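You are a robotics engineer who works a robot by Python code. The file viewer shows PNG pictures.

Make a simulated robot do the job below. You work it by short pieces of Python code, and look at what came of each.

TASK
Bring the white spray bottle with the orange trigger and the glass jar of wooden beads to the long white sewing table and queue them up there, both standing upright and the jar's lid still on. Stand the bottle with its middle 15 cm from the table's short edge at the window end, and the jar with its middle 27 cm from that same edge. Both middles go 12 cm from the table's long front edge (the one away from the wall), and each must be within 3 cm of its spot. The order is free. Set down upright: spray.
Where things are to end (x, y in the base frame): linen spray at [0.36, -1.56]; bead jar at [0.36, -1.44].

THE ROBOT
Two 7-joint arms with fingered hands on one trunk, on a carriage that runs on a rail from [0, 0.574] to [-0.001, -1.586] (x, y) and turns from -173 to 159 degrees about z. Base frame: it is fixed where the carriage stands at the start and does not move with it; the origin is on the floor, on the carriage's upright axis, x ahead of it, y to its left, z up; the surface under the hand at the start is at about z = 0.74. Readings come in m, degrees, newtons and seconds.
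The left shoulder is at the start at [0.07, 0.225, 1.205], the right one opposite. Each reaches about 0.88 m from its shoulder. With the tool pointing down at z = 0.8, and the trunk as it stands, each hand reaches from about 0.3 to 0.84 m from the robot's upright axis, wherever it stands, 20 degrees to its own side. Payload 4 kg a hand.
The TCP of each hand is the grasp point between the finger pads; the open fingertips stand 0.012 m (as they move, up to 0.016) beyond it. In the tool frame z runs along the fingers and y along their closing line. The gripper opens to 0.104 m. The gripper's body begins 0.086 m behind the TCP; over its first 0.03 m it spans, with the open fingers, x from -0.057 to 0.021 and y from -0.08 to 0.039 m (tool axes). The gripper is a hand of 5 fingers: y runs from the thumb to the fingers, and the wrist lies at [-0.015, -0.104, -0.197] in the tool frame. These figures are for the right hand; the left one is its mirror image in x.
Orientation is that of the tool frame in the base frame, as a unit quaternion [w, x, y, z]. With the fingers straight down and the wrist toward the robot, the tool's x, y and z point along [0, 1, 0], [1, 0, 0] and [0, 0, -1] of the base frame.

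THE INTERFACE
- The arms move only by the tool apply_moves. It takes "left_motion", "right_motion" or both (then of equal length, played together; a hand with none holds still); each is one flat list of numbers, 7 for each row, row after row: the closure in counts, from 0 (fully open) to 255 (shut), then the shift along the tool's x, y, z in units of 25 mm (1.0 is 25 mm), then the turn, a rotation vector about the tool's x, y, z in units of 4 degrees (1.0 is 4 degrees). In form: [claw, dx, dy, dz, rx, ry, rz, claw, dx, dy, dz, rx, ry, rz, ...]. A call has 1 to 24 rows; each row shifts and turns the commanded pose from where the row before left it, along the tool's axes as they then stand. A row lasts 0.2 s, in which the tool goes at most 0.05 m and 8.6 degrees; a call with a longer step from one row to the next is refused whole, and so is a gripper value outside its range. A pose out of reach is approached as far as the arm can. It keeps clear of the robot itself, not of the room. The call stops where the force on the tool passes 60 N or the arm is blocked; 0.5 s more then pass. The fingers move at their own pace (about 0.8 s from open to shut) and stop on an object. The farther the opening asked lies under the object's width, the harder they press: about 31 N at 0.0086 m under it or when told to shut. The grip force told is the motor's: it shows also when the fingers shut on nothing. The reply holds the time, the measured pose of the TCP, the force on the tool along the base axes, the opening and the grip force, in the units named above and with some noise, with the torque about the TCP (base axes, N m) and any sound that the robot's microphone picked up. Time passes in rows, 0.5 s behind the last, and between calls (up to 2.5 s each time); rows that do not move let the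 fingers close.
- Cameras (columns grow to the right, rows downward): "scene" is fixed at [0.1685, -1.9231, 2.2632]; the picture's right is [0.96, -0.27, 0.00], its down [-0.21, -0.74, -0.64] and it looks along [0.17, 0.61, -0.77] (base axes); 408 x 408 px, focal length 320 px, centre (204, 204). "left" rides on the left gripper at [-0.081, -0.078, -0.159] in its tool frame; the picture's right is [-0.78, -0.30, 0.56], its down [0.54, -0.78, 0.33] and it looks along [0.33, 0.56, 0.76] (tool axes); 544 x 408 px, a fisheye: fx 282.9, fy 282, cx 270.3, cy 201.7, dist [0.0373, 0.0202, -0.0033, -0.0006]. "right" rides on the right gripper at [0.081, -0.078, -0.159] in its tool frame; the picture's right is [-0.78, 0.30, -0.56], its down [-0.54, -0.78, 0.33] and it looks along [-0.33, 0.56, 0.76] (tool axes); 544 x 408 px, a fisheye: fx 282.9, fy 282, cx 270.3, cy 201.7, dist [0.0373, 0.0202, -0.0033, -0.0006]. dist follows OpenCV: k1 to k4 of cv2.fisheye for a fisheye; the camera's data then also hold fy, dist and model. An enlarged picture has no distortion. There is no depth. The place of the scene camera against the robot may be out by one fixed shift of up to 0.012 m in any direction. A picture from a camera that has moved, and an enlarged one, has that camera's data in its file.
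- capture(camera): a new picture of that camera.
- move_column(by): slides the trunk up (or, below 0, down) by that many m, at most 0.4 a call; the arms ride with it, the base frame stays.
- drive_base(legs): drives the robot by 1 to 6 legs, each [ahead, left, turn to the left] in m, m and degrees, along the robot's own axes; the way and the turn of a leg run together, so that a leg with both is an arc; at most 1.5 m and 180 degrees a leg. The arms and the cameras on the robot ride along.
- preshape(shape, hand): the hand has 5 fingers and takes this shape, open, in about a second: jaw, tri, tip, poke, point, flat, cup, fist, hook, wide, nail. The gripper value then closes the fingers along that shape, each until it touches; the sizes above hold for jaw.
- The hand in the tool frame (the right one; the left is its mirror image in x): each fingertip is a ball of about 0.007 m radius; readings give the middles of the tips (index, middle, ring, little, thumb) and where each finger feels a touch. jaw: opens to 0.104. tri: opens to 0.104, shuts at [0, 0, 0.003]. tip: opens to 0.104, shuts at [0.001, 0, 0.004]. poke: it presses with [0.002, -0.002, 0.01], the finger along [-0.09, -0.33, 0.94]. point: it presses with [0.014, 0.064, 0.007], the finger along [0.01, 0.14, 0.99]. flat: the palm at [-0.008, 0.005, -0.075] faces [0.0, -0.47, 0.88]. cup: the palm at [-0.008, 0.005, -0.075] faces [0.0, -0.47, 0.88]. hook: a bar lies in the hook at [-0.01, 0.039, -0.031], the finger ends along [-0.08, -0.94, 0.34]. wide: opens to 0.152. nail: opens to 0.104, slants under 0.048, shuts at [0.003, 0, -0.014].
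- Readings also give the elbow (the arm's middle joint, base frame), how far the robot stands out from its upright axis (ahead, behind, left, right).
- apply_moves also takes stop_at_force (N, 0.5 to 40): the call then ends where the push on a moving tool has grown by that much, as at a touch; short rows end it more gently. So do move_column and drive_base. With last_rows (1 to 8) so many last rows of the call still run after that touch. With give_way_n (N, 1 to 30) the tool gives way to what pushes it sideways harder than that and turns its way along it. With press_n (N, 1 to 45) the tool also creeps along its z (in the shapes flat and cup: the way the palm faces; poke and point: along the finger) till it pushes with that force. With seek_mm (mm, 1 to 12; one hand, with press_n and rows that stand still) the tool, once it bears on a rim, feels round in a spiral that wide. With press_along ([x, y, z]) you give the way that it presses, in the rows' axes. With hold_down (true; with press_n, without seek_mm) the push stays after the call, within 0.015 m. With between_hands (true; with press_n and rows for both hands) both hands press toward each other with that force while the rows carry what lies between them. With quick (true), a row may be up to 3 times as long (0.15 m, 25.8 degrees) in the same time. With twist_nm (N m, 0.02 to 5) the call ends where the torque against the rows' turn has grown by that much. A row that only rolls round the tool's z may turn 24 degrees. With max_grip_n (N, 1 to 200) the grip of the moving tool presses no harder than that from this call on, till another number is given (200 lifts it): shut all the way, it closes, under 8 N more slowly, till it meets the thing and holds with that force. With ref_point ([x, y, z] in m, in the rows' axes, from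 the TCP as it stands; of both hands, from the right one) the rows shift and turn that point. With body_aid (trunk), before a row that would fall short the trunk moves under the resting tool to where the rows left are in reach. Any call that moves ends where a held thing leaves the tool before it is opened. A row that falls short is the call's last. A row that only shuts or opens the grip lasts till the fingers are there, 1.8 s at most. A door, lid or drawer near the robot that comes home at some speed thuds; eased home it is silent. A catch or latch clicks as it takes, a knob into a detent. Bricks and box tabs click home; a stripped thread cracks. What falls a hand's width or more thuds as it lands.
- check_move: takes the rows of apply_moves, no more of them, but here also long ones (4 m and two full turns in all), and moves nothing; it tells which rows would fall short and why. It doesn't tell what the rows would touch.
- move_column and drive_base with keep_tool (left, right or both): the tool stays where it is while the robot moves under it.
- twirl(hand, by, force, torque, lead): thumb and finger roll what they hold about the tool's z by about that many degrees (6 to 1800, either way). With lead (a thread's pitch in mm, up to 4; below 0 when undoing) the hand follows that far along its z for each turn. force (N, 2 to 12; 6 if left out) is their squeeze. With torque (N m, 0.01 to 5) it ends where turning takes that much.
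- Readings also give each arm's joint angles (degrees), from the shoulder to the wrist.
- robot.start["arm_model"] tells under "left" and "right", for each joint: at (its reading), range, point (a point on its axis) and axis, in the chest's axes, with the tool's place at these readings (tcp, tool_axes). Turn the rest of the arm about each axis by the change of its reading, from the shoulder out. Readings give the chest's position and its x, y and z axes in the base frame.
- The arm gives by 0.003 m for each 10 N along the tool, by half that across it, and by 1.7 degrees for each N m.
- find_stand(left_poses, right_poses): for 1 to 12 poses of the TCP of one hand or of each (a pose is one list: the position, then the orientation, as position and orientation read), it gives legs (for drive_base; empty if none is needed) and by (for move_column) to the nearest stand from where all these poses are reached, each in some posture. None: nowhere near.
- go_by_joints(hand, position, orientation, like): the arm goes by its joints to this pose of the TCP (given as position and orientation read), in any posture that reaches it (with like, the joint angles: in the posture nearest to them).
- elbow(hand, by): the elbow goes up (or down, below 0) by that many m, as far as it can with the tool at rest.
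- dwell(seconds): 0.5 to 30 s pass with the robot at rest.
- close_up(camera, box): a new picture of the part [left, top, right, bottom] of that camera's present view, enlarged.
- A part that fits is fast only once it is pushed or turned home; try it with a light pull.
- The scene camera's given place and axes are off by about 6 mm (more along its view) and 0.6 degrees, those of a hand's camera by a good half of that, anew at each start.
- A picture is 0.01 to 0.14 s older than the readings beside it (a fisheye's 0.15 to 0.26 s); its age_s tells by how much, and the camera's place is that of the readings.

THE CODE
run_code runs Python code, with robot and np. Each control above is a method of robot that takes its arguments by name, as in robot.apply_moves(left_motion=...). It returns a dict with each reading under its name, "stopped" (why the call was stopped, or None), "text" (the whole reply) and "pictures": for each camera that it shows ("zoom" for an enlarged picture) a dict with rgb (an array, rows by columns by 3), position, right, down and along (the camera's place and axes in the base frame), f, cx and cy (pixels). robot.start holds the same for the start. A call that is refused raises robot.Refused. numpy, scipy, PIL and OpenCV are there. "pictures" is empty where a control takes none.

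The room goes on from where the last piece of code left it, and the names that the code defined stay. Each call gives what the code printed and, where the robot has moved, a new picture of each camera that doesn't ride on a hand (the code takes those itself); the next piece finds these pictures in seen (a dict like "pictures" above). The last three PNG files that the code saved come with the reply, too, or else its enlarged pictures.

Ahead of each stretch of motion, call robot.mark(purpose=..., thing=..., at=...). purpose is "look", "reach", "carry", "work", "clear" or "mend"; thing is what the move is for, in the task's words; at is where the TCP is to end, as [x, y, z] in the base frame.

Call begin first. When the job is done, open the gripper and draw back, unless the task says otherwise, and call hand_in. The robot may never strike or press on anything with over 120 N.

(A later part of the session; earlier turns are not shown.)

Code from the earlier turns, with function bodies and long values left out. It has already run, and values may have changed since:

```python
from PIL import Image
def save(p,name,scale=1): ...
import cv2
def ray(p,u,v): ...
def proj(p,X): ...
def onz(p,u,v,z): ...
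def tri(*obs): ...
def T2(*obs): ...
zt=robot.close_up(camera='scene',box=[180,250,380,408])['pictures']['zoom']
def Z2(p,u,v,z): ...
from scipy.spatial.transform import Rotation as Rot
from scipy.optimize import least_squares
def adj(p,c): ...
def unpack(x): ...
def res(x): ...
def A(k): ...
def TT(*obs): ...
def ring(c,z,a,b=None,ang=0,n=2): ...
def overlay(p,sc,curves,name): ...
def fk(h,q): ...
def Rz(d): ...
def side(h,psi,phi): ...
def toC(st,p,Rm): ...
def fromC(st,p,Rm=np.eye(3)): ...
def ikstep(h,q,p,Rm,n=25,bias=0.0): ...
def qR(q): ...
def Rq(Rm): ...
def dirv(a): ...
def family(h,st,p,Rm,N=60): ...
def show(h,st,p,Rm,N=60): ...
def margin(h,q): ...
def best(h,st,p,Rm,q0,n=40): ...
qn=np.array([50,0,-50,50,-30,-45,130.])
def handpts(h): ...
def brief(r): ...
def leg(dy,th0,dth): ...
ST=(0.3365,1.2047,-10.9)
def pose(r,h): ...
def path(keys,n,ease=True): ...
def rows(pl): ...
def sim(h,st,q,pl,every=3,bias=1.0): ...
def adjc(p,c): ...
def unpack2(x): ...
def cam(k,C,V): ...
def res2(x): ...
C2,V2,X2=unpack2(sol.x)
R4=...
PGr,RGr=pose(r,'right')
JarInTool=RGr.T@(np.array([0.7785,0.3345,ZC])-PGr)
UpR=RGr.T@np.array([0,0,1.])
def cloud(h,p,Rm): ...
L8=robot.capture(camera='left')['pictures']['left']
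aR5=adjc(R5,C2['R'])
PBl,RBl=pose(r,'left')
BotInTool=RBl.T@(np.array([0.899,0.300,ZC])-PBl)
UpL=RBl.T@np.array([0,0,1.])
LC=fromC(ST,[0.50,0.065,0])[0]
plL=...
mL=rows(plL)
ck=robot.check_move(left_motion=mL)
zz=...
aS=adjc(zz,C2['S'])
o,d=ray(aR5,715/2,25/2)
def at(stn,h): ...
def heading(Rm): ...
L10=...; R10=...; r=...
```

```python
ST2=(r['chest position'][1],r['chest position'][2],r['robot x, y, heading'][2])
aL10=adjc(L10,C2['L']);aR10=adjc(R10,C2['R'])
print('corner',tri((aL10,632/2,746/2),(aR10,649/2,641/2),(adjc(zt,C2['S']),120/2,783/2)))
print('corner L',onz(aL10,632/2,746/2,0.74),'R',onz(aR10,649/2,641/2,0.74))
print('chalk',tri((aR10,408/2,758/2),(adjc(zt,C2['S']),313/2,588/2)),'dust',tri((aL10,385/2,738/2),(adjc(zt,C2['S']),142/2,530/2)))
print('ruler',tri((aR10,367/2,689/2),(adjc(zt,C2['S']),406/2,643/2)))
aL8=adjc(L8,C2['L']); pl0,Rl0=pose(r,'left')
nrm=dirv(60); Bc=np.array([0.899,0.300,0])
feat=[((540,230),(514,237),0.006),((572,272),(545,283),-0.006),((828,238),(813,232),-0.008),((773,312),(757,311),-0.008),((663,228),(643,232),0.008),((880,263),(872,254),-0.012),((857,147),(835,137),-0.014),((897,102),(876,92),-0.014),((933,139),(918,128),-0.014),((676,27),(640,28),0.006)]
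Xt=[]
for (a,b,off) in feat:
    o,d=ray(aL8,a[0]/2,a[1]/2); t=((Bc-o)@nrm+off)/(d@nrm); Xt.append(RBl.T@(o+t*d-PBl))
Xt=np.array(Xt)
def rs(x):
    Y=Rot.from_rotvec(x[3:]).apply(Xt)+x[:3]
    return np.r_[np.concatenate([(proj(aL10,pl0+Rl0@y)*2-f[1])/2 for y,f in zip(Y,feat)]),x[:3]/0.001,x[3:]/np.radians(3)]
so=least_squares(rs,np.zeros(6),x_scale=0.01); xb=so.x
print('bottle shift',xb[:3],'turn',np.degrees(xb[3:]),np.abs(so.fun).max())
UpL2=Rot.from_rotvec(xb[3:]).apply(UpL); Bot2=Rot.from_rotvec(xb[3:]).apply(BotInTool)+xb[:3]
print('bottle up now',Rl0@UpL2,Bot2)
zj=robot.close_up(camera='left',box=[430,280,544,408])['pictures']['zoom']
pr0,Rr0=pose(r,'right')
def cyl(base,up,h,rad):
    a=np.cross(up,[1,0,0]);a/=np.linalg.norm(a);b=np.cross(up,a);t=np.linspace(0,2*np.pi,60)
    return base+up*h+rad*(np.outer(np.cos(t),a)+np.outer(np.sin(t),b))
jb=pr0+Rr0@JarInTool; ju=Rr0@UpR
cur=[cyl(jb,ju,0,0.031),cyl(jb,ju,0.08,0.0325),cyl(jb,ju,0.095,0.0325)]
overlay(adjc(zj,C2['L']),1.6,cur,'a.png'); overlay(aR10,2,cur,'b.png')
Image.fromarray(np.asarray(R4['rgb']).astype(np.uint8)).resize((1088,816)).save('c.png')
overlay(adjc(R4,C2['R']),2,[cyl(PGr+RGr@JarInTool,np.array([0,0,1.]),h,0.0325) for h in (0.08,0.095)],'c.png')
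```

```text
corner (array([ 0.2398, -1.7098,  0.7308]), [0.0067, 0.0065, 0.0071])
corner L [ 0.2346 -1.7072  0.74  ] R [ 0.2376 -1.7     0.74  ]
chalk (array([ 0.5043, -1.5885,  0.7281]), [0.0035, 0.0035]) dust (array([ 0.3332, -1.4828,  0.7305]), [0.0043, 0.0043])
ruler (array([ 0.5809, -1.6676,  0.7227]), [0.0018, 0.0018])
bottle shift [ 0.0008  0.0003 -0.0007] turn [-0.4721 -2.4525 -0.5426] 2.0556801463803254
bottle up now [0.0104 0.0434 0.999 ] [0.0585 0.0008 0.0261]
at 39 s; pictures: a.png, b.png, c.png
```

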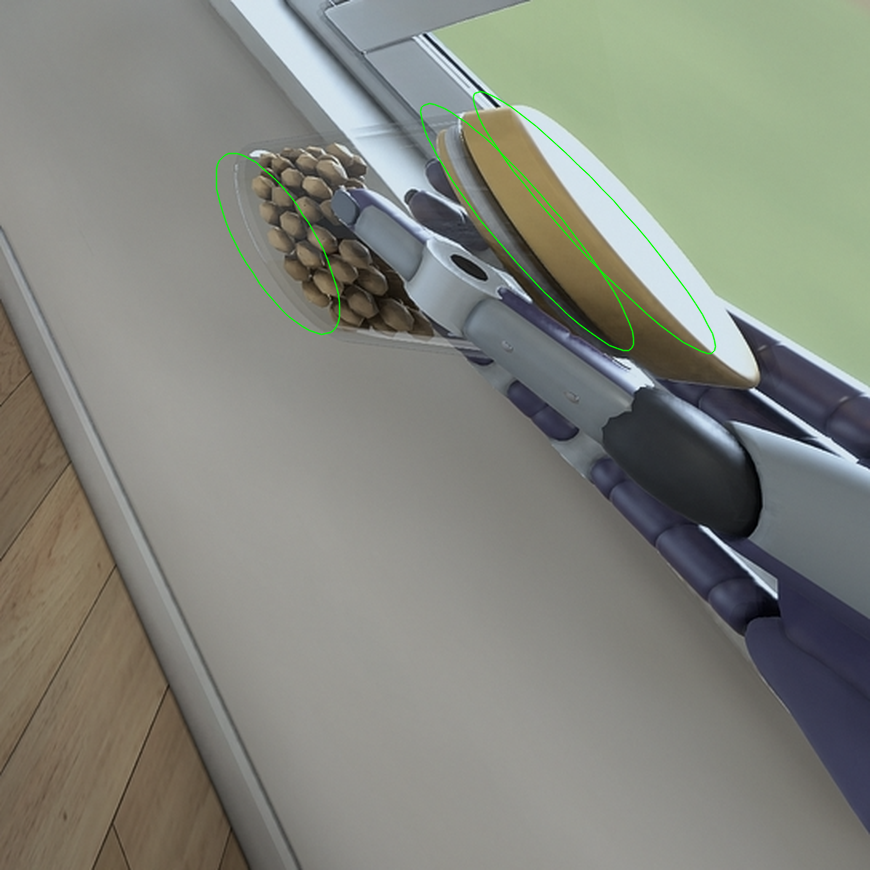

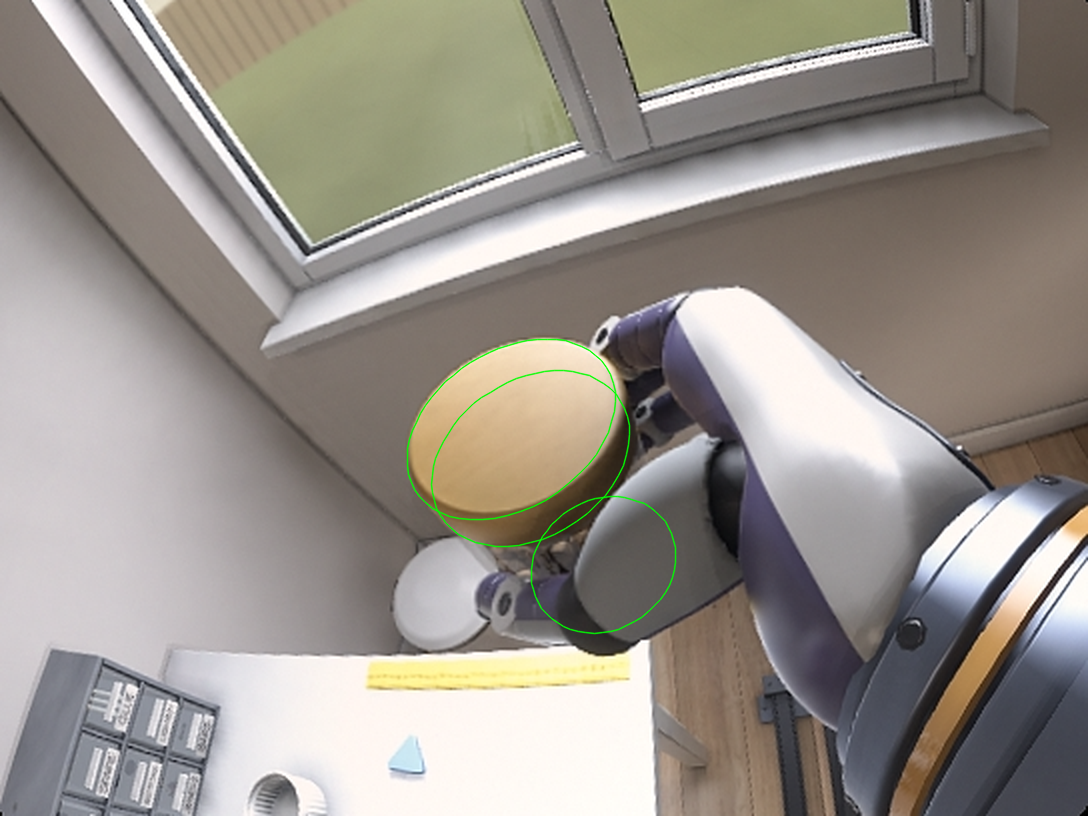

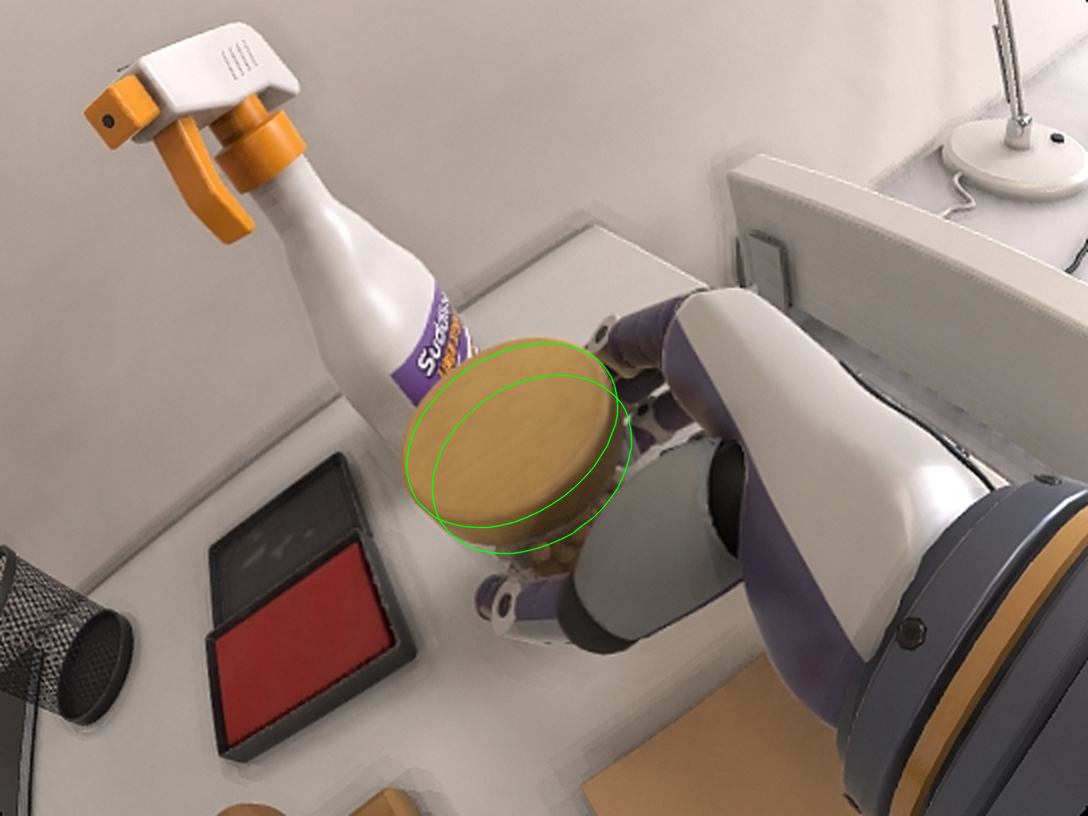

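```python
def level(Rm,up):
    u=Rm@up; ax=np.cross(u,[0,0,1.]); return Rot.from_rotvec(ax/np.linalg.norm(ax)*np.arccos(u[2]/np.linalg.norm(u))).as_matrix()@Rm
pl0,Rl0=pose(r,'left')
Rt=level(Rz(-100-heading(Rl0))@Rl0,UpL2); TB=np.array([0.361,-1.561,0.735]); pt=TB-Rt@Bot2; print(pt)
pl=path([(0,pl0,Rl0,255),(0.65,pt+[0.002,0.012,0.105],Rt,255),(1,pt+[0,0,0.02],Rt,255)],11)
mL=rows(pl); ck=robot.check_move(left_motion=mL); print(ck['text'])
if 'every row is in reach' in ck['text']:
    robot.mark(purpose='carry',thing='white spray bottle',at=[float(x) for x in pt])
    r=robot.apply_moves(left_motion=mL); brief(r)
    if r['stopped'] is None:
        p1,R1_=pose(r,'left'); e=pt-p1; 
        d0=R1_.T@np.array([e[0]/2,e[1]/2,-0.004])/0.025; d=R1_.T@np.array([0,0,-0.003])/0.025
        m=([255]+[float(x) for x in d0]+[0,0,0])*2+([255]+[float(x) for x in d]+[0,0,0])*9
        r=robot.apply_moves(left_motion=m,stop_at_force=4); brief(r); print(r['text'][-400:])
    L11=robot.capture(camera='left')['pictures']['left']; save(L11,'l11.png',2)
    R11=robot.capture(camera='right')['pictures']['right']; save(R11,'r11.png',2)
    zz=robot.close_up(camera='scene',box=[170,280,280,390])['pictures']['zoom']; save(zz,'z.png',2)
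```

```text
[ 0.3588 -1.5679  0.7986]
rows 11 max step 0.0348 0.88
every row is in reach
left fingertips at the last pose, as now bent (base frame): [[0.388, -1.579, 0.821], [0.39, -1.571, 0.806], [0.392, -1.56, 0.794], [0.392, -1.541, 0.788], [0.331, -1.566, 0.817]]
stopped None; t 41.5; robot x, y, heading [0.0024, -1.1196, -51.2]; chest position [0.0006, -1.1191, 1.2739]; 
left [0.3587, -1.5689, 0.8199] F [0.3, 1.0, -5.2] T [-0.03, 0.01, -0.01] w 0.0391 g 30.0 q [20.2, 18.6, -61.1, 86.9, -38.3, -48.0, 149.8] el [0.3675, -1.0709, 0.9706]
right [0.1947, -1.6298, 1.1313] F [0.3, 0.8, -2.5] T [0.01, 0.0, 0.01] w 0.0538 g 19.9 q [64.0, 55.5, -74.2, 141.4, 11.4, -93.0, 152.3] el [-0.2266, -1.6285, 1.1858]
stopped stopped in row 7 (left hand): the force on the tool changed by as much as was asked; the commanded pose now lies on the row's line, as far along as the tool got; t 43.5; robot x, y, heading [0.0024, -1.1196, -51.2]; chest position [0.0004, -1.119, 1.2739]; 
left [0.3608, -1.5669, 0.8008] F [0.9, -1.2, -2.7] T [-0.03, -0.05, -0.05] w 0.0391 g 29.7 q [19.2, 17.6, -60.5, 83.6, -41.3, -45.6, 152.1] el [0.3598, -1.0681, 0.9639]
right [0.1947, -1.6297, 1.1313] F [1.0, 0.3, -2.7] T [-0.01, -0.02, -0.01] w 0.0537 g 20.2 q [64.0, 55.5, -74.2, 141.4, 11.4, -93.0, 152.3] el [-0.2266, -1.6285, 1.1858]
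up): [-0.769, 0.171]
robot x, y, heading: [0.0024, -1.1196, -51.2]
stands out: [0.615, 1.571, 1.294, 0.564]
chest position: [0.0004, -1.119, 1.2739]
chest axes: [[0.6249, -0.7807, -0.0007], [0.7807, 0.6249, 0.0001], [0.0004, -0.0006, 1.0]]
stopped in row 7 (left hand): the force on the tool changed by as much as was asked; the commanded pose now lies on the row's line, as far along as the tool got
at 44 s; pictures: scene, l11.png, r11.png, z.png
```

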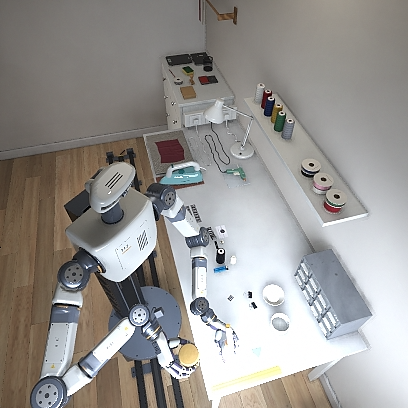

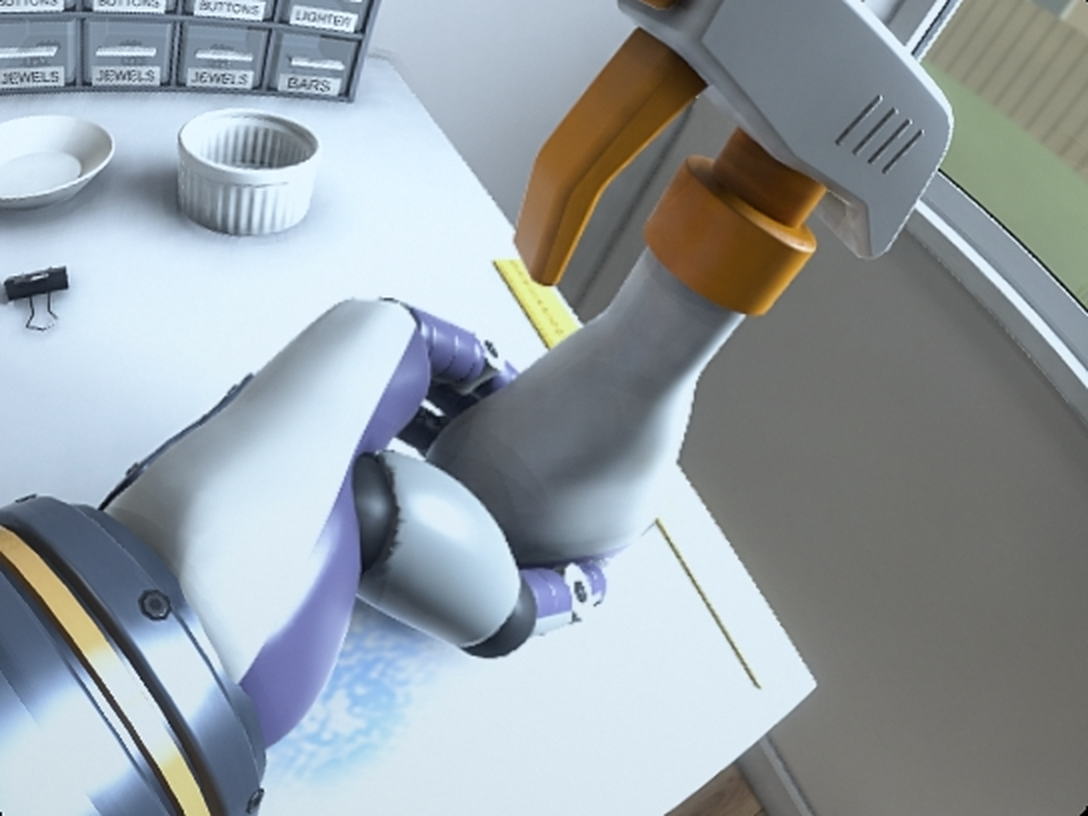

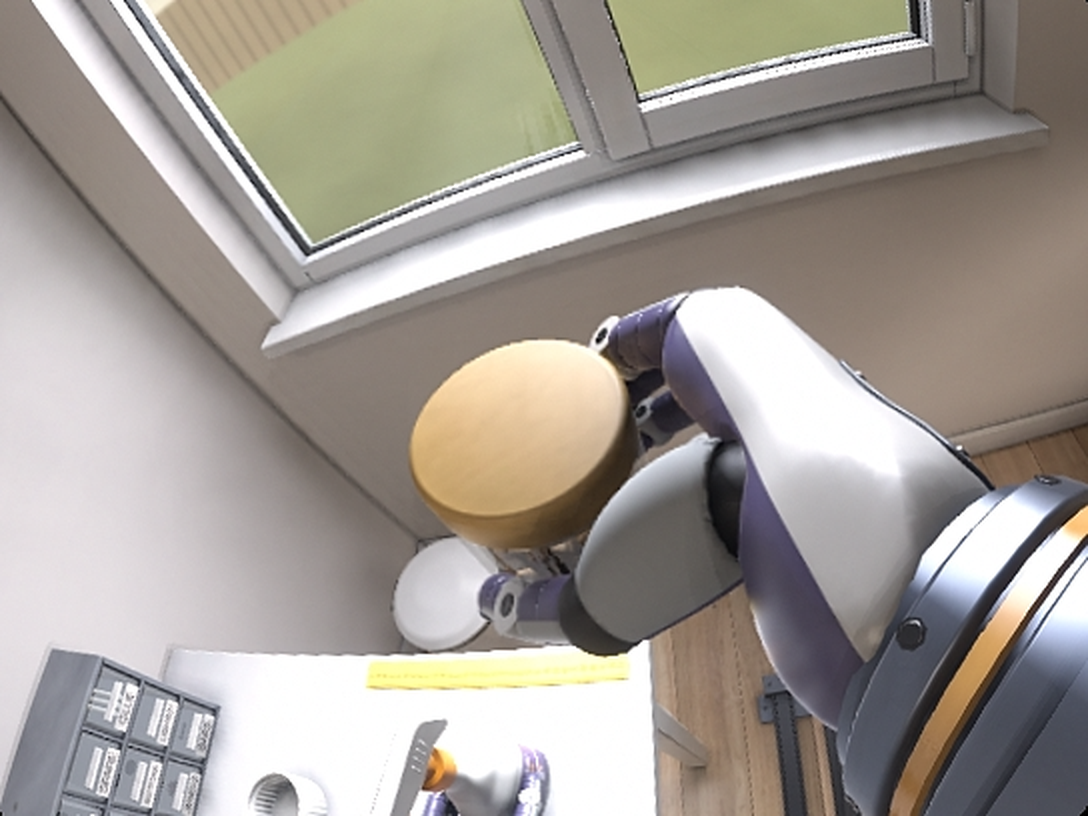

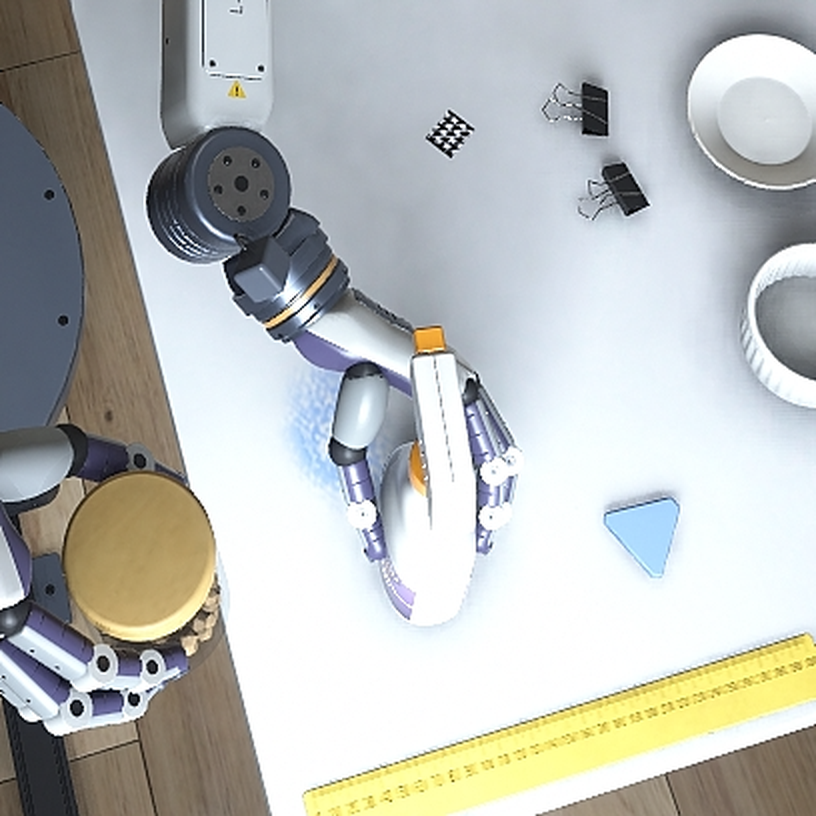

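```python
pl0,Rl0=pose(r,'left'); ZT=float((pl0+Rl0@Bot2)[2]); print('bottle base',pl0+Rl0@Bot2)
p1=pl0+[0,0,-0.0008]
LR=np.array([0.49,-1.325,1.0])
pl=[(pl0,Rl0,255),(p1,Rl0,150),(p1,Rl0,95),(p1,Rl0,35)]+path([(0,p1,Rl0,35),(0.25,p1-0.06*Rl0[:,2],Rl0,20),(0.5,p1-0.125*Rl0[:,2]+[0.003,0,0.006],Rl0,0),(1,LR,Rz(8)@Rl0,0)],12)[1:]
mL=rows(pl)
for p,Rm,c in pl[4:]:
    d=p-(pl0+Rl0@Bot2); print(round(d@dirv(-100),3),round(d@dirv(-10),3),round(d[2],3),end=' | ')
ck=robot.check_move(left_motion=mL); print(ck['text'])
if 'every row is in reach' in ck['text']:
    robot.mark(purpose='clear',thing='white spray bottle',at=[float(x) for x in LR])
    r=robot.apply_moves(left_motion=mL); brief(r)
    L12=robot.capture(camera='left')['pictures']['left']; save(L12,'l12.png',2)
    R12=robot.capture(camera='right')['pictures']['right']; save(R12,'r12.png',2)
    z12=robot.close_up(camera='scene',box=[170,280,280,390])['pictures']['zoom']; save(z12,'z.png',2)
```

```text
bottle base [ 0.3629 -1.56    0.7372]
rows 15 max step 0.0407 1.78
-0.003 -0.001 0.068 | -0.017 -0.001 0.076 | -0.035 -0.001 0.087 | -0.055 -0.001 0.1 | -0.077 -0.0 0.114 | -0.101 0.002 0.132 | -0.128 0.009 0.153 | -0.157 0.021 0.177 | -0.185 0.037 0.201 | -0.212 0.055 0.225 | -0.235 0.071 0.246 | -0.254 0.084 0.263 | every row is in reach
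left fingertips at the last pose, as now bent (base frame): [[0.518, -1.332, 1.003], [0.519, -1.324, 0.989], [0.52, -1.312, 0.976], [0.517, -1.293, 0.969], [0.46, -1.326, 0.998]]
stopped None; t 48.2; robot x, y, heading [0.0024, -1.1196, -51.2]; chest position [0.0001, -1.1185, 1.2743]; 
left [0.4867, -1.3241, 1.0028] F [-0.3, -0.4, 0.0] T [-0.02, 0.03, 0.0] w 0.0989 g 0.0 q [3.5, 74.0, -43.3, 138.0, -20.0, -57.7, 159.7] el [0.4807, -0.8483, 1.1696]
right [0.1943, -1.6293, 1.1317] F [-0.4, -0.2, -2.5] T [0.0, 0.01, -0.02] w 0.0537 g 20.3 q [64.0, 55.5, -74.2, 141.4, 11.3, -93.0, 152.3] el [-0.2266, -1.6285, 1.1858]
at 48 s; pictures: scene, l12.png, r12.png, z.png
```

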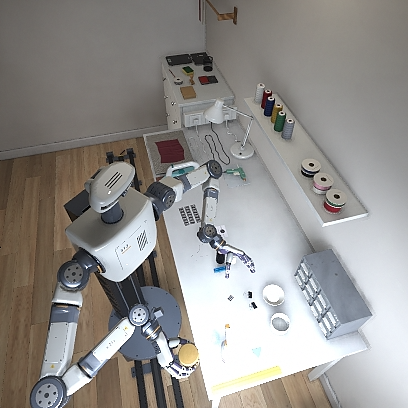

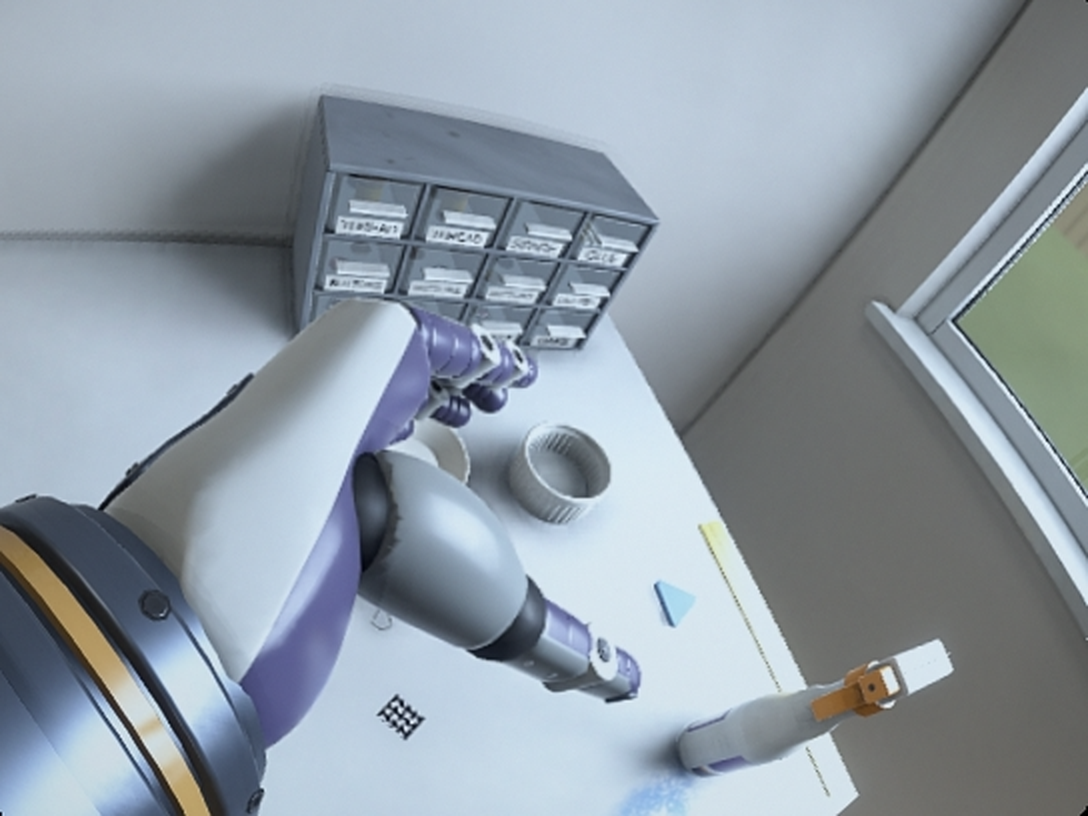

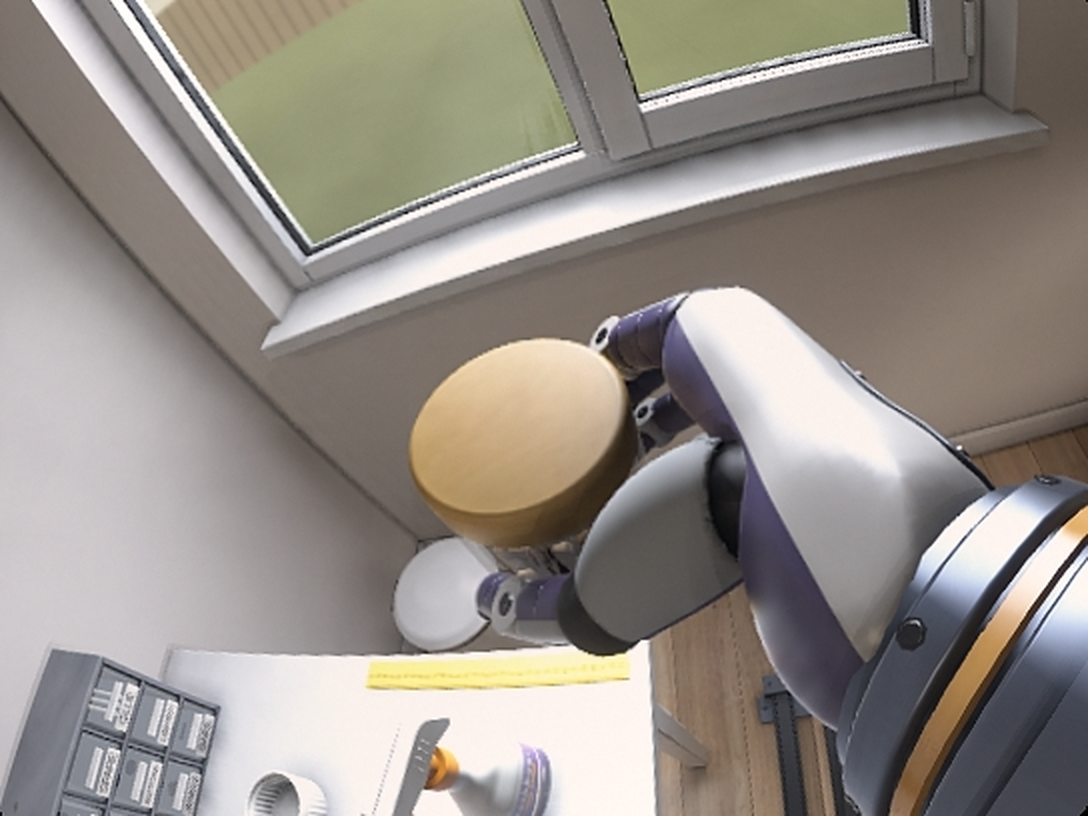

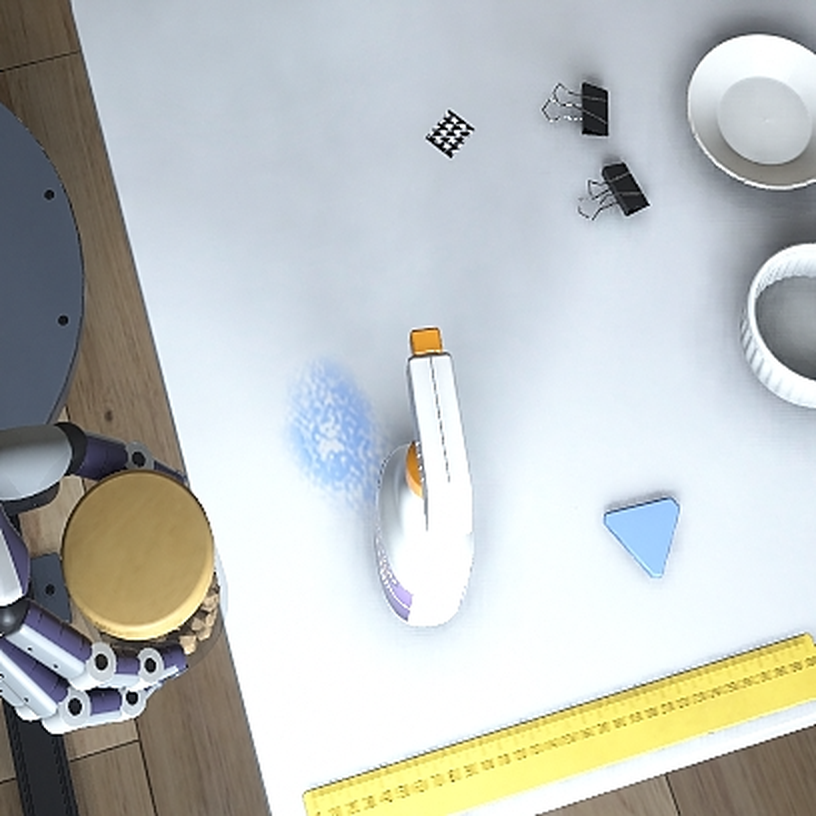

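```python
pr0,Rr0=pose(r,'right')
zs13=robot.close_up(camera='scene',box=[165,332,213,380])['pictures']['zoom']
def lidhull(p,box):
    im=np.asarray(p['rgb']).astype(np.uint8); hsv=cv2.cvtColor(im,cv2.COLOR_RGB2HSV)
    m=((hsv[...,0]>12)&(hsv[...,0]<28)&(hsv[...,1]>60)&(hsv[...,2]>45)).astype(np.uint8)
    mm=np.zeros_like(m); mm[box[1]:box[3],box[0]:box[2]]=1; m=cv2.morphologyEx(m*mm,cv2.MORPH_OPEN,np.ones((15,15),np.uint8))
    c=max(cv2.findContours(m,cv2.RETR_EXTERNAL,cv2.CHAIN_APPROX_NONE)[0],key=cv2.contourArea)
    return c[:,0,:].astype(float)+0.5
angs=np.linspace(0,2*np.pi,36,endpoint=False); DD=np.c_[np.cos(angs),np.sin(angs)]
def sup(pts): return (pts@DD.T).max(0)
def lidmodel(p,top,up,rad,h):
    pts=np.r_[cyl(top,up,0,rad-0.002),cyl(top,up,-0.002,rad),cyl(top,up,-h,rad)]
    return sup(np.array([proj(p,x) for x in pts]))
h4=sup(lidhull(R4,[195,160,325,276])); h12=sup(lidhull(R12,[195,160,325,278]))
def camat(p,pp,Rm):
    q=dict(p); q['position']=pp+Rm@np.array([0.081,-0.078,-0.159])
    for k,v in(('right',[-0.78,0.30,-0.56]),('down',[-0.54,-0.78,0.33]),('along',[-0.33,0.56,0.76])): q[k]=Rm@(np.array(v)/np.linalg.norm(v))
    return q
cT=camat(R4,np.zeros(3),np.eye(3))
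top0=JarInTool+0.095*UpR
e1=np.array([0,1.,0]); e2=np.cross(e1,UpR); e2/=np.linalg.norm(e2)
f4=least_squares(lambda x: np.r_[lidmodel(cT,top0+x[:3],UpR,x[3],x[4])-h4,(x[3]-0.0325)/0.0003],[0,0,0,0.0325,0.015],x_scale=0.001,loss='soft_l1'); print(f4.x,np.abs(f4.fun).mean())
bias=lidmodel(cT,top0+f4.x[:3],UpR,*f4.x[3:])-h4
piv=JarInTool+f4.x[:3]+0.052*UpR
def jp(x):
    Rr=Rot.from_rotvec(x[3]*e1+x[4]*e2); return piv+x[:3]+Rr.apply(0.043*UpR),Rr.apply(UpR)
f12=least_squares(lambda x: np.r_[lidmodel(cT,*jp(x),*f4.x[3:])-bias-h12,x[:3]/0.001],np.zeros(5),x_scale=0.01,loss='soft_l1')
print(f12.x[:3],np.degrees(f12.x[3:]),np.abs(f12.fun).mean())
tp,UpR2=jp(f12.x); Jar2=tp-f4.x[:3]-0.095*UpR2; print(Jar2,JarInTool,Rr0@UpR2)
jb=pr0+Rr0@Jar2; ju=Rr0@UpR2
cur=[cyl(jb,ju,0,0.030),cyl(jb,ju,0.08,0.0325),cyl(jb,ju,0.095,0.031)]
overlay(adjc(zj,C2['L']),1.6,cur,'a.png'); overlay(adjc(zs13,C2['S']),2,cur,'b.png')
```

```text
[ 0.0035  0.0009 -0.0069  0.0325  0.0228] 2.0669697262922013
[-0.0026  0.0015  0.022 ] [ 11.4125 -11.3155] 3.7765767440537115
[-0.0424 -0.0081  0.0537] [-0.047   0.0005  0.0242] [-0.2416 -0.1399  0.9602]
at 48 s; pictures: a.png, b.png
```

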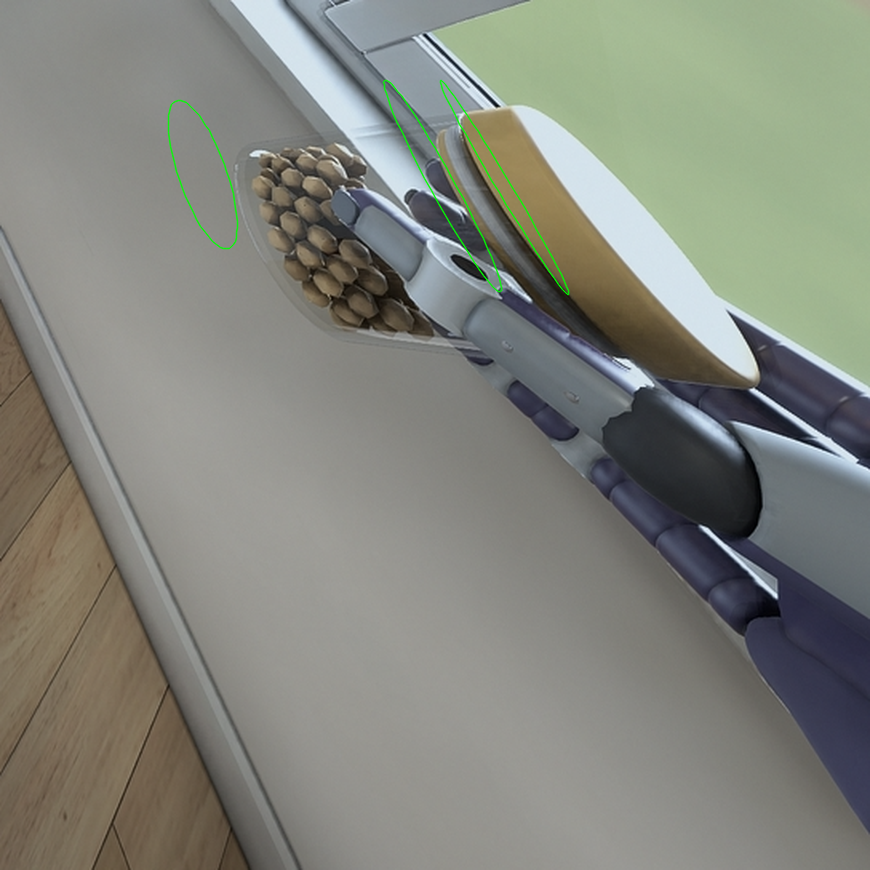

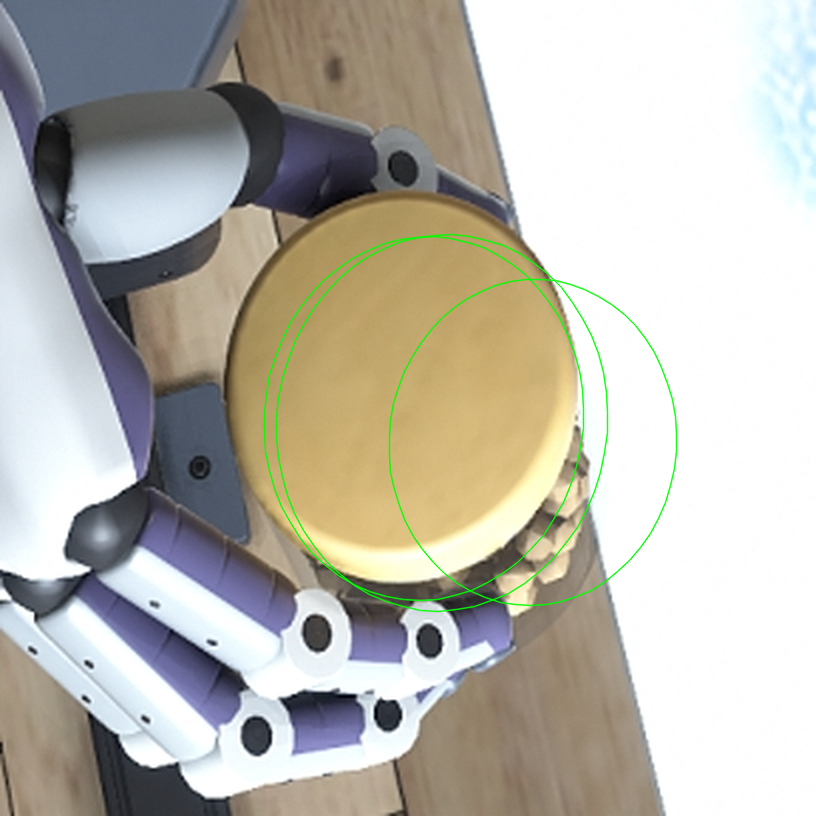

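```python
fw=RGr.T@dirv(42); a=np.radians(4)
UpR2=np.cos(a)*UpR-np.sin(a)*fw; Jar2=JarInTool+0.053*UpR-0.053*UpR2-0.0015*fw
pr0,Rr0=pose(r,'right')
Rt=level(Rz(-18-heading(Rr0))@Rr0,UpR2); TJ=np.array([0.361,-1.440,ZT]); pt=TJ-Rt@Jar2; print(pt)
pl=path([(0,pr0,Rr0,255),(0.5,np.array([0.265,-1.46,0.985]),Rt,255),(0.8,pt+[-0.028,0.014,0.075],Rt,255),(1,pt+[-0.002,0.001,0.016],Rt,255)],14)
Bb=np.array([0.363,-1.56]); 
bot=np.concatenate([ring(Bb,z,0.041,0.026,80,2.5) for z in np.arange(0.74,0.835,0.01)]+[ring(Bb,z,0.03,0.022,80) for z in(0.85,0.86)]+[ring(Bb,z,0.017) for z in(0.88,0.9,0.92)]+[ring(Bb+0.01*dirv(80)[:2],z,0.052,0.015,80,4) for z in(0.93,0.95,0.97)]+[ring(Bb+0.045*dirv(80)[:2],z,0.008) for z in(0.89,0.91)])
fing=np.array([[x,y,z] for x in(0.018,0,-0.02,-0.05) for y,z in[(0.044,0.011),(0.054,-0.02),(0.066,-0.045),(0.055,-0.07),(0.04,-0.1)]])
cl=[];cl2=[]
lp,lR=pose(r,'left')
for p,Rm,c in pl+[(pt,Rt,255)]:
    pts=np.r_[p+fing@Rm.T,cyl(p+Rm@Jar2,Rm@UpR2,0,0.032),cyl(p+Rm@Jar2,Rm@UpR2,0.095,0.033)]
    cl.append(np.linalg.norm(pts[:,None]-bot[None],axis=2).min()); cl2.append(np.linalg.norm(cloud('right',p,Rm)[:,None]-cloud('left',lp,lR)[None],axis=2).min())
print(np.round(cl,3),np.round(cl2,2))
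mR=rows(pl); ck=robot.check_move(right_motion=mR); print(ck['text'])
if 'every row is in reach' in ck['text'] and min(cl)>0.02 and min(cl2)>0.08:
    robot.mark(purpose='carry',thing='glass jar of wooden beads',at=[float(x) for x in pt])
    r=robot.apply_moves(right_motion=mR); brief(r)
    if r['stopped'] is None:
        p1,R1_=pose(r,'right'); e=pt-p1
        d0=R1_.T@np.array([e[0]/2,e[1]/2,-0.004])/0.025; d=R1_.T@np.array([0,0,-0.0025])/0.025
        m=([255]+[float(x) for x in d0]+[0,0,0])*2+([255]+[float(x) for x in d]+[0,0,0])*7
        r=robot.apply_moves(right_motion=m,stop_at_force=3); brief(r); p1,R1_=pose(r,'right'); print('jar base',p1+R1_@Jar2)
    L14=robot.capture(camera='left')['pictures']['left']; save(L14,'l14.png',2)
    R14=robot.capture(camera='right')['pictures']['right']; save(R14,'r14.png',2)
    z14=robot.close_up(camera='scene',box=[170,280,280,390])['pictures']['zoom']; save(z14,'z.png',2)
```

```text
[ 0.3669 -1.441   0.7895]
[0.168 0.156 0.142 0.128 0.113 0.098 0.088 0.079 0.07  0.051 0.045 0.047
 0.043 0.037 0.032 0.031] [0.34 0.32 0.29 0.26 0.23 0.2  0.17 0.15 0.14 0.13 0.14 0.13 0.12 0.12
 0.11 0.12]
rows 14 max step 0.0459 0.77
every row is in reach
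right fingertips at the last pose, as now bent (base frame): [[0.361, -1.475, 0.808], [0.351, -1.474, 0.795], [0.339, -1.469, 0.783], [0.322, -1.459, 0.779], [0.379, -1.406, 0.803]]
stopped None; t 51.4; robot x, y, heading [0.0024, -1.1196, -51.2]; chest position [0.0003, -1.1185, 1.2743]; 
left [0.4872, -1.3241, 1.0024] F [-0.6, 0.1, 0.3] T [0.02, 0.01, 0.02] w 0.0989 g 0.1 q [3.5, 74.0, -43.3, 138.0, -20.0, -57.6, 159.8] el [0.4807, -0.8483, 1.1696]
right [0.3663, -1.4395, 0.8052] F [0.0, 0.2, -2.5] T [0.01, 0.02, -0.02] w 0.0542 g 20.3 q [18.1, 2.4, -74.8, 82.9, -44.4, -81.2, 156.3] el [-0.0588, -1.3978, 0.9513]
stopped stopped in row 7 (right hand): the force on the tool changed by as much as was asked; the commanded pose now lies on the row's line, as far along as the tool got; t 53.4; robot x, y, heading [0.0024, -1.1196, -51.2]; chest position [-0.0, -1.1182, 1.2742]; 
left [0.487, -1.3239, 1.0024] F [0.1, 0.6, -0.9] T [-0.03, 0.01, 0.03] w 0.0989 g 0.0 q [3.5, 74.0, -43.3, 138.0, -20.0, -57.6, 159.8] el [0.4807, -0.8483, 1.1696]
right [0.3665, -1.4409, 0.7906] F [-0.1, -0.5, -2.2] T [-0.04, -0.03, -0.01] w 0.0542 g 19.8 q [17.7, 1.8, -74.6, 79.6, -45.2, -79.2, 158.2] el [-0.0557, -1.3911, 0.9512]
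jar base [ 0.3606 -1.44    0.7383]
at 53 s; pictures: scene, l14.png, r14.png, z.png
```

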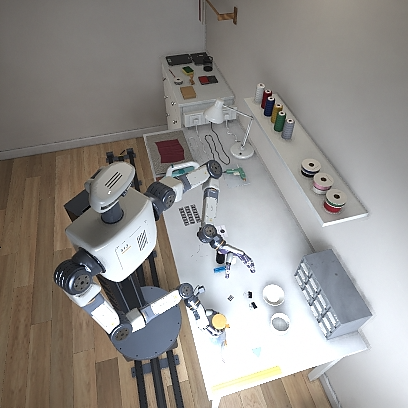

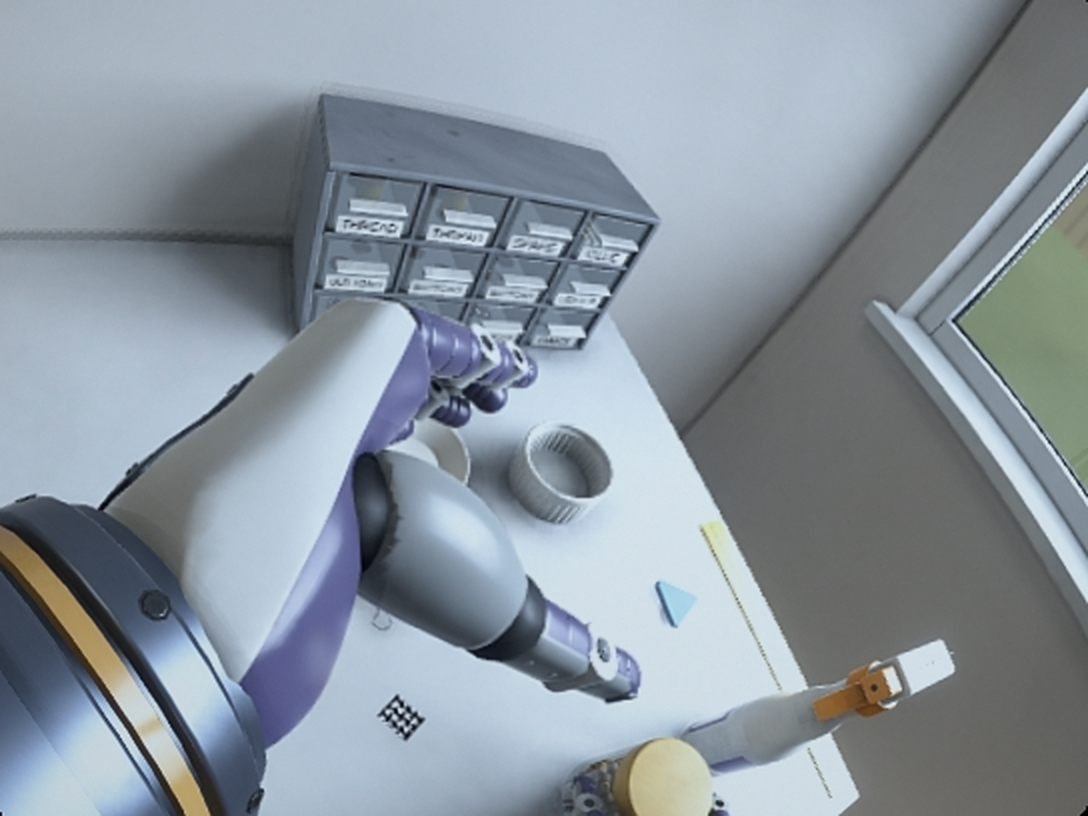

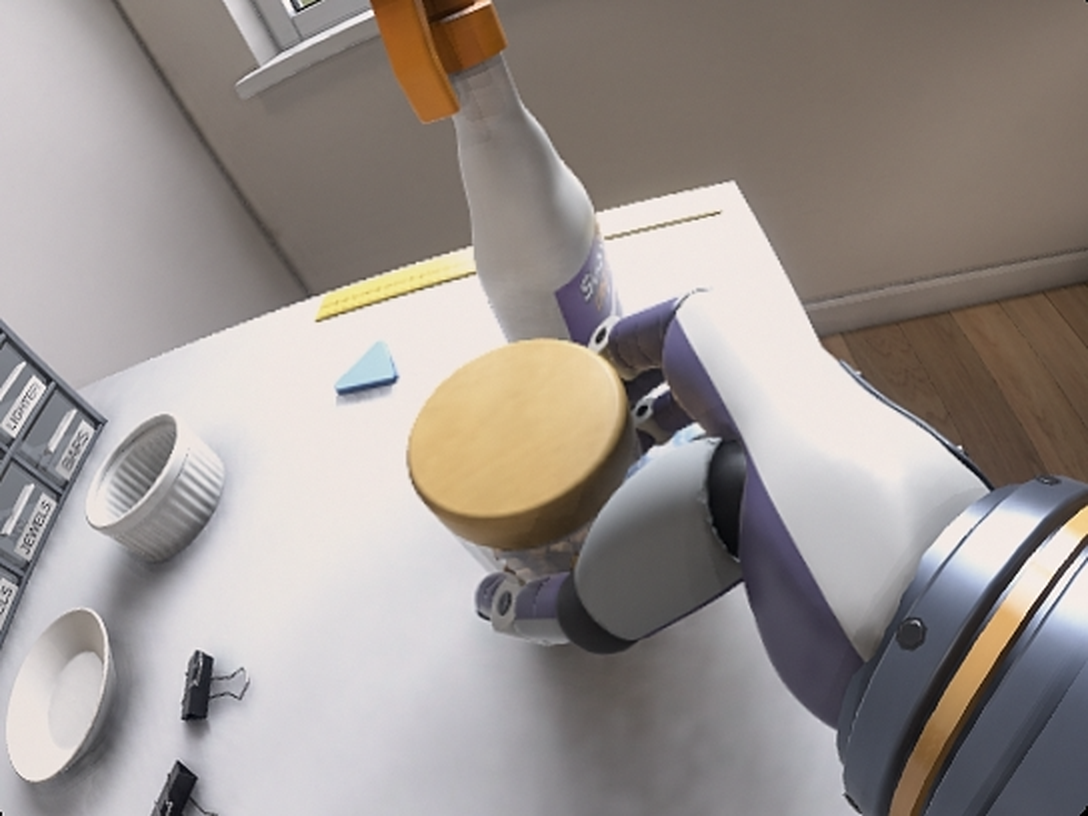

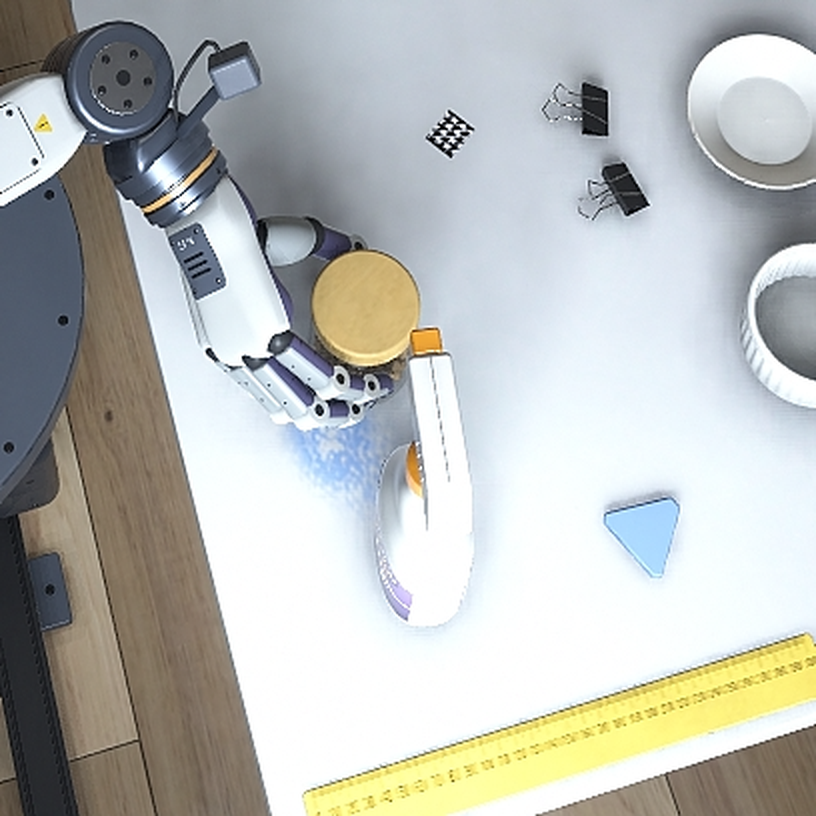

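```python
pr0,Rr0=pose(r,'right'); p1=pr0+[0,0,-0.0008]
RR=np.array([0.235,-1.46,0.95])
pl=[(pr0,Rr0,255),(p1,Rr0,115),(p1,Rr0,75),(p1,Rr0,42)]+path([(0,p1,Rr0,42),(0.25,p1-0.045*Rr0[:,2],Rr0,42),(0.5,p1-0.092*Rr0[:,2],Rr0,35),(1,RR,Rz(8)@Rr0,0)],10)[1:]
jb=pr0+Rr0@Jar2; jar=np.concatenate([ring(jb,jb[2]+h,0.0325) for h in np.arange(0,0.096,0.0095)])
out=[]
for p,Rm,c in pl[3:]:
    w=0.052*(1-c/255)+0.007
    tips=p+np.array([[0.006,w,0.003],[-0.011,w,0.004],[-0.028,w,0],[-0.043,w-0.003,-0.017],[0,-w,0.002]])@Rm.T
    out.append((round(np.linalg.norm(tips[:,None]-jar[None],axis=2).min()-0.007,3),round(np.linalg.norm(tips[:,None]-bot[None],axis=2).min()-0.008,3)))
print(np.array(out).T)
mR=rows(pl); ck=robot.check_move(right_motion=mR); print(ck['text'])
if 'every row is in reach' in ck['text'] and np.min(out)>0.006:
    robot.mark(purpose='clear',thing='glass jar of wooden beads',at=[float(x) for x in RR])
    r=robot.apply_moves(right_motion=mR); brief(r)
    R15=robot.capture(camera='right')['pictures']['right']; save(R15,'r15.png',2)
    z15=robot.close_up(camera='scene',box=[190,295,300,405])['pictures']['zoom']; save(z15,'z.png',2)
    S15=robot.capture(camera='scene')['pictures']['scene']; save(S15,'s15.png',2.5)
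```

```text
[[0.01  0.01  0.011 0.016 0.026 0.043 0.061 0.08  0.101 0.121 0.137]
 [0.021 0.026 0.034 0.046 0.062 0.079 0.095 0.104 0.107 0.111 0.115]]
rows 13 max step 0.0291 2.07
every row is in reach
right fingertips at the last pose, as now bent (base frame): [[0.236, -1.495, 0.952], [0.225, -1.497, 0.939], [0.213, -1.494, 0.927], [0.194, -1.486, 0.922], [0.244, -1.426, 0.948]]
stopped None; t 57.2; robot x, y, heading [0.0024, -1.1196, -51.2]; chest position [-0.0003, -1.1175, 1.2751]; 
left [0.4871, -1.3237, 1.0023] F [0.0, -0.4, 0.2] T [0.0, -0.02, -0.01] w 0.0989 g 0.1 q [3.4, 73.9, -43.4, 137.8, -20.2, -57.5, 159.8] el [0.4807, -0.8483, 1.1696]
right [0.2356, -1.4609, 0.95] F [0.9, 0.1, 0.7] T [-0.01, -0.02, -0.03] w 0.0946 g 0.1 q [15.5, 28.1, -72.1, 130.6, -37.0, -91.0, 137.4] el [-0.1896, -1.4724, 0.9788]
at 58 s; pictures: scene, r15.png, z.png, s15.png
```

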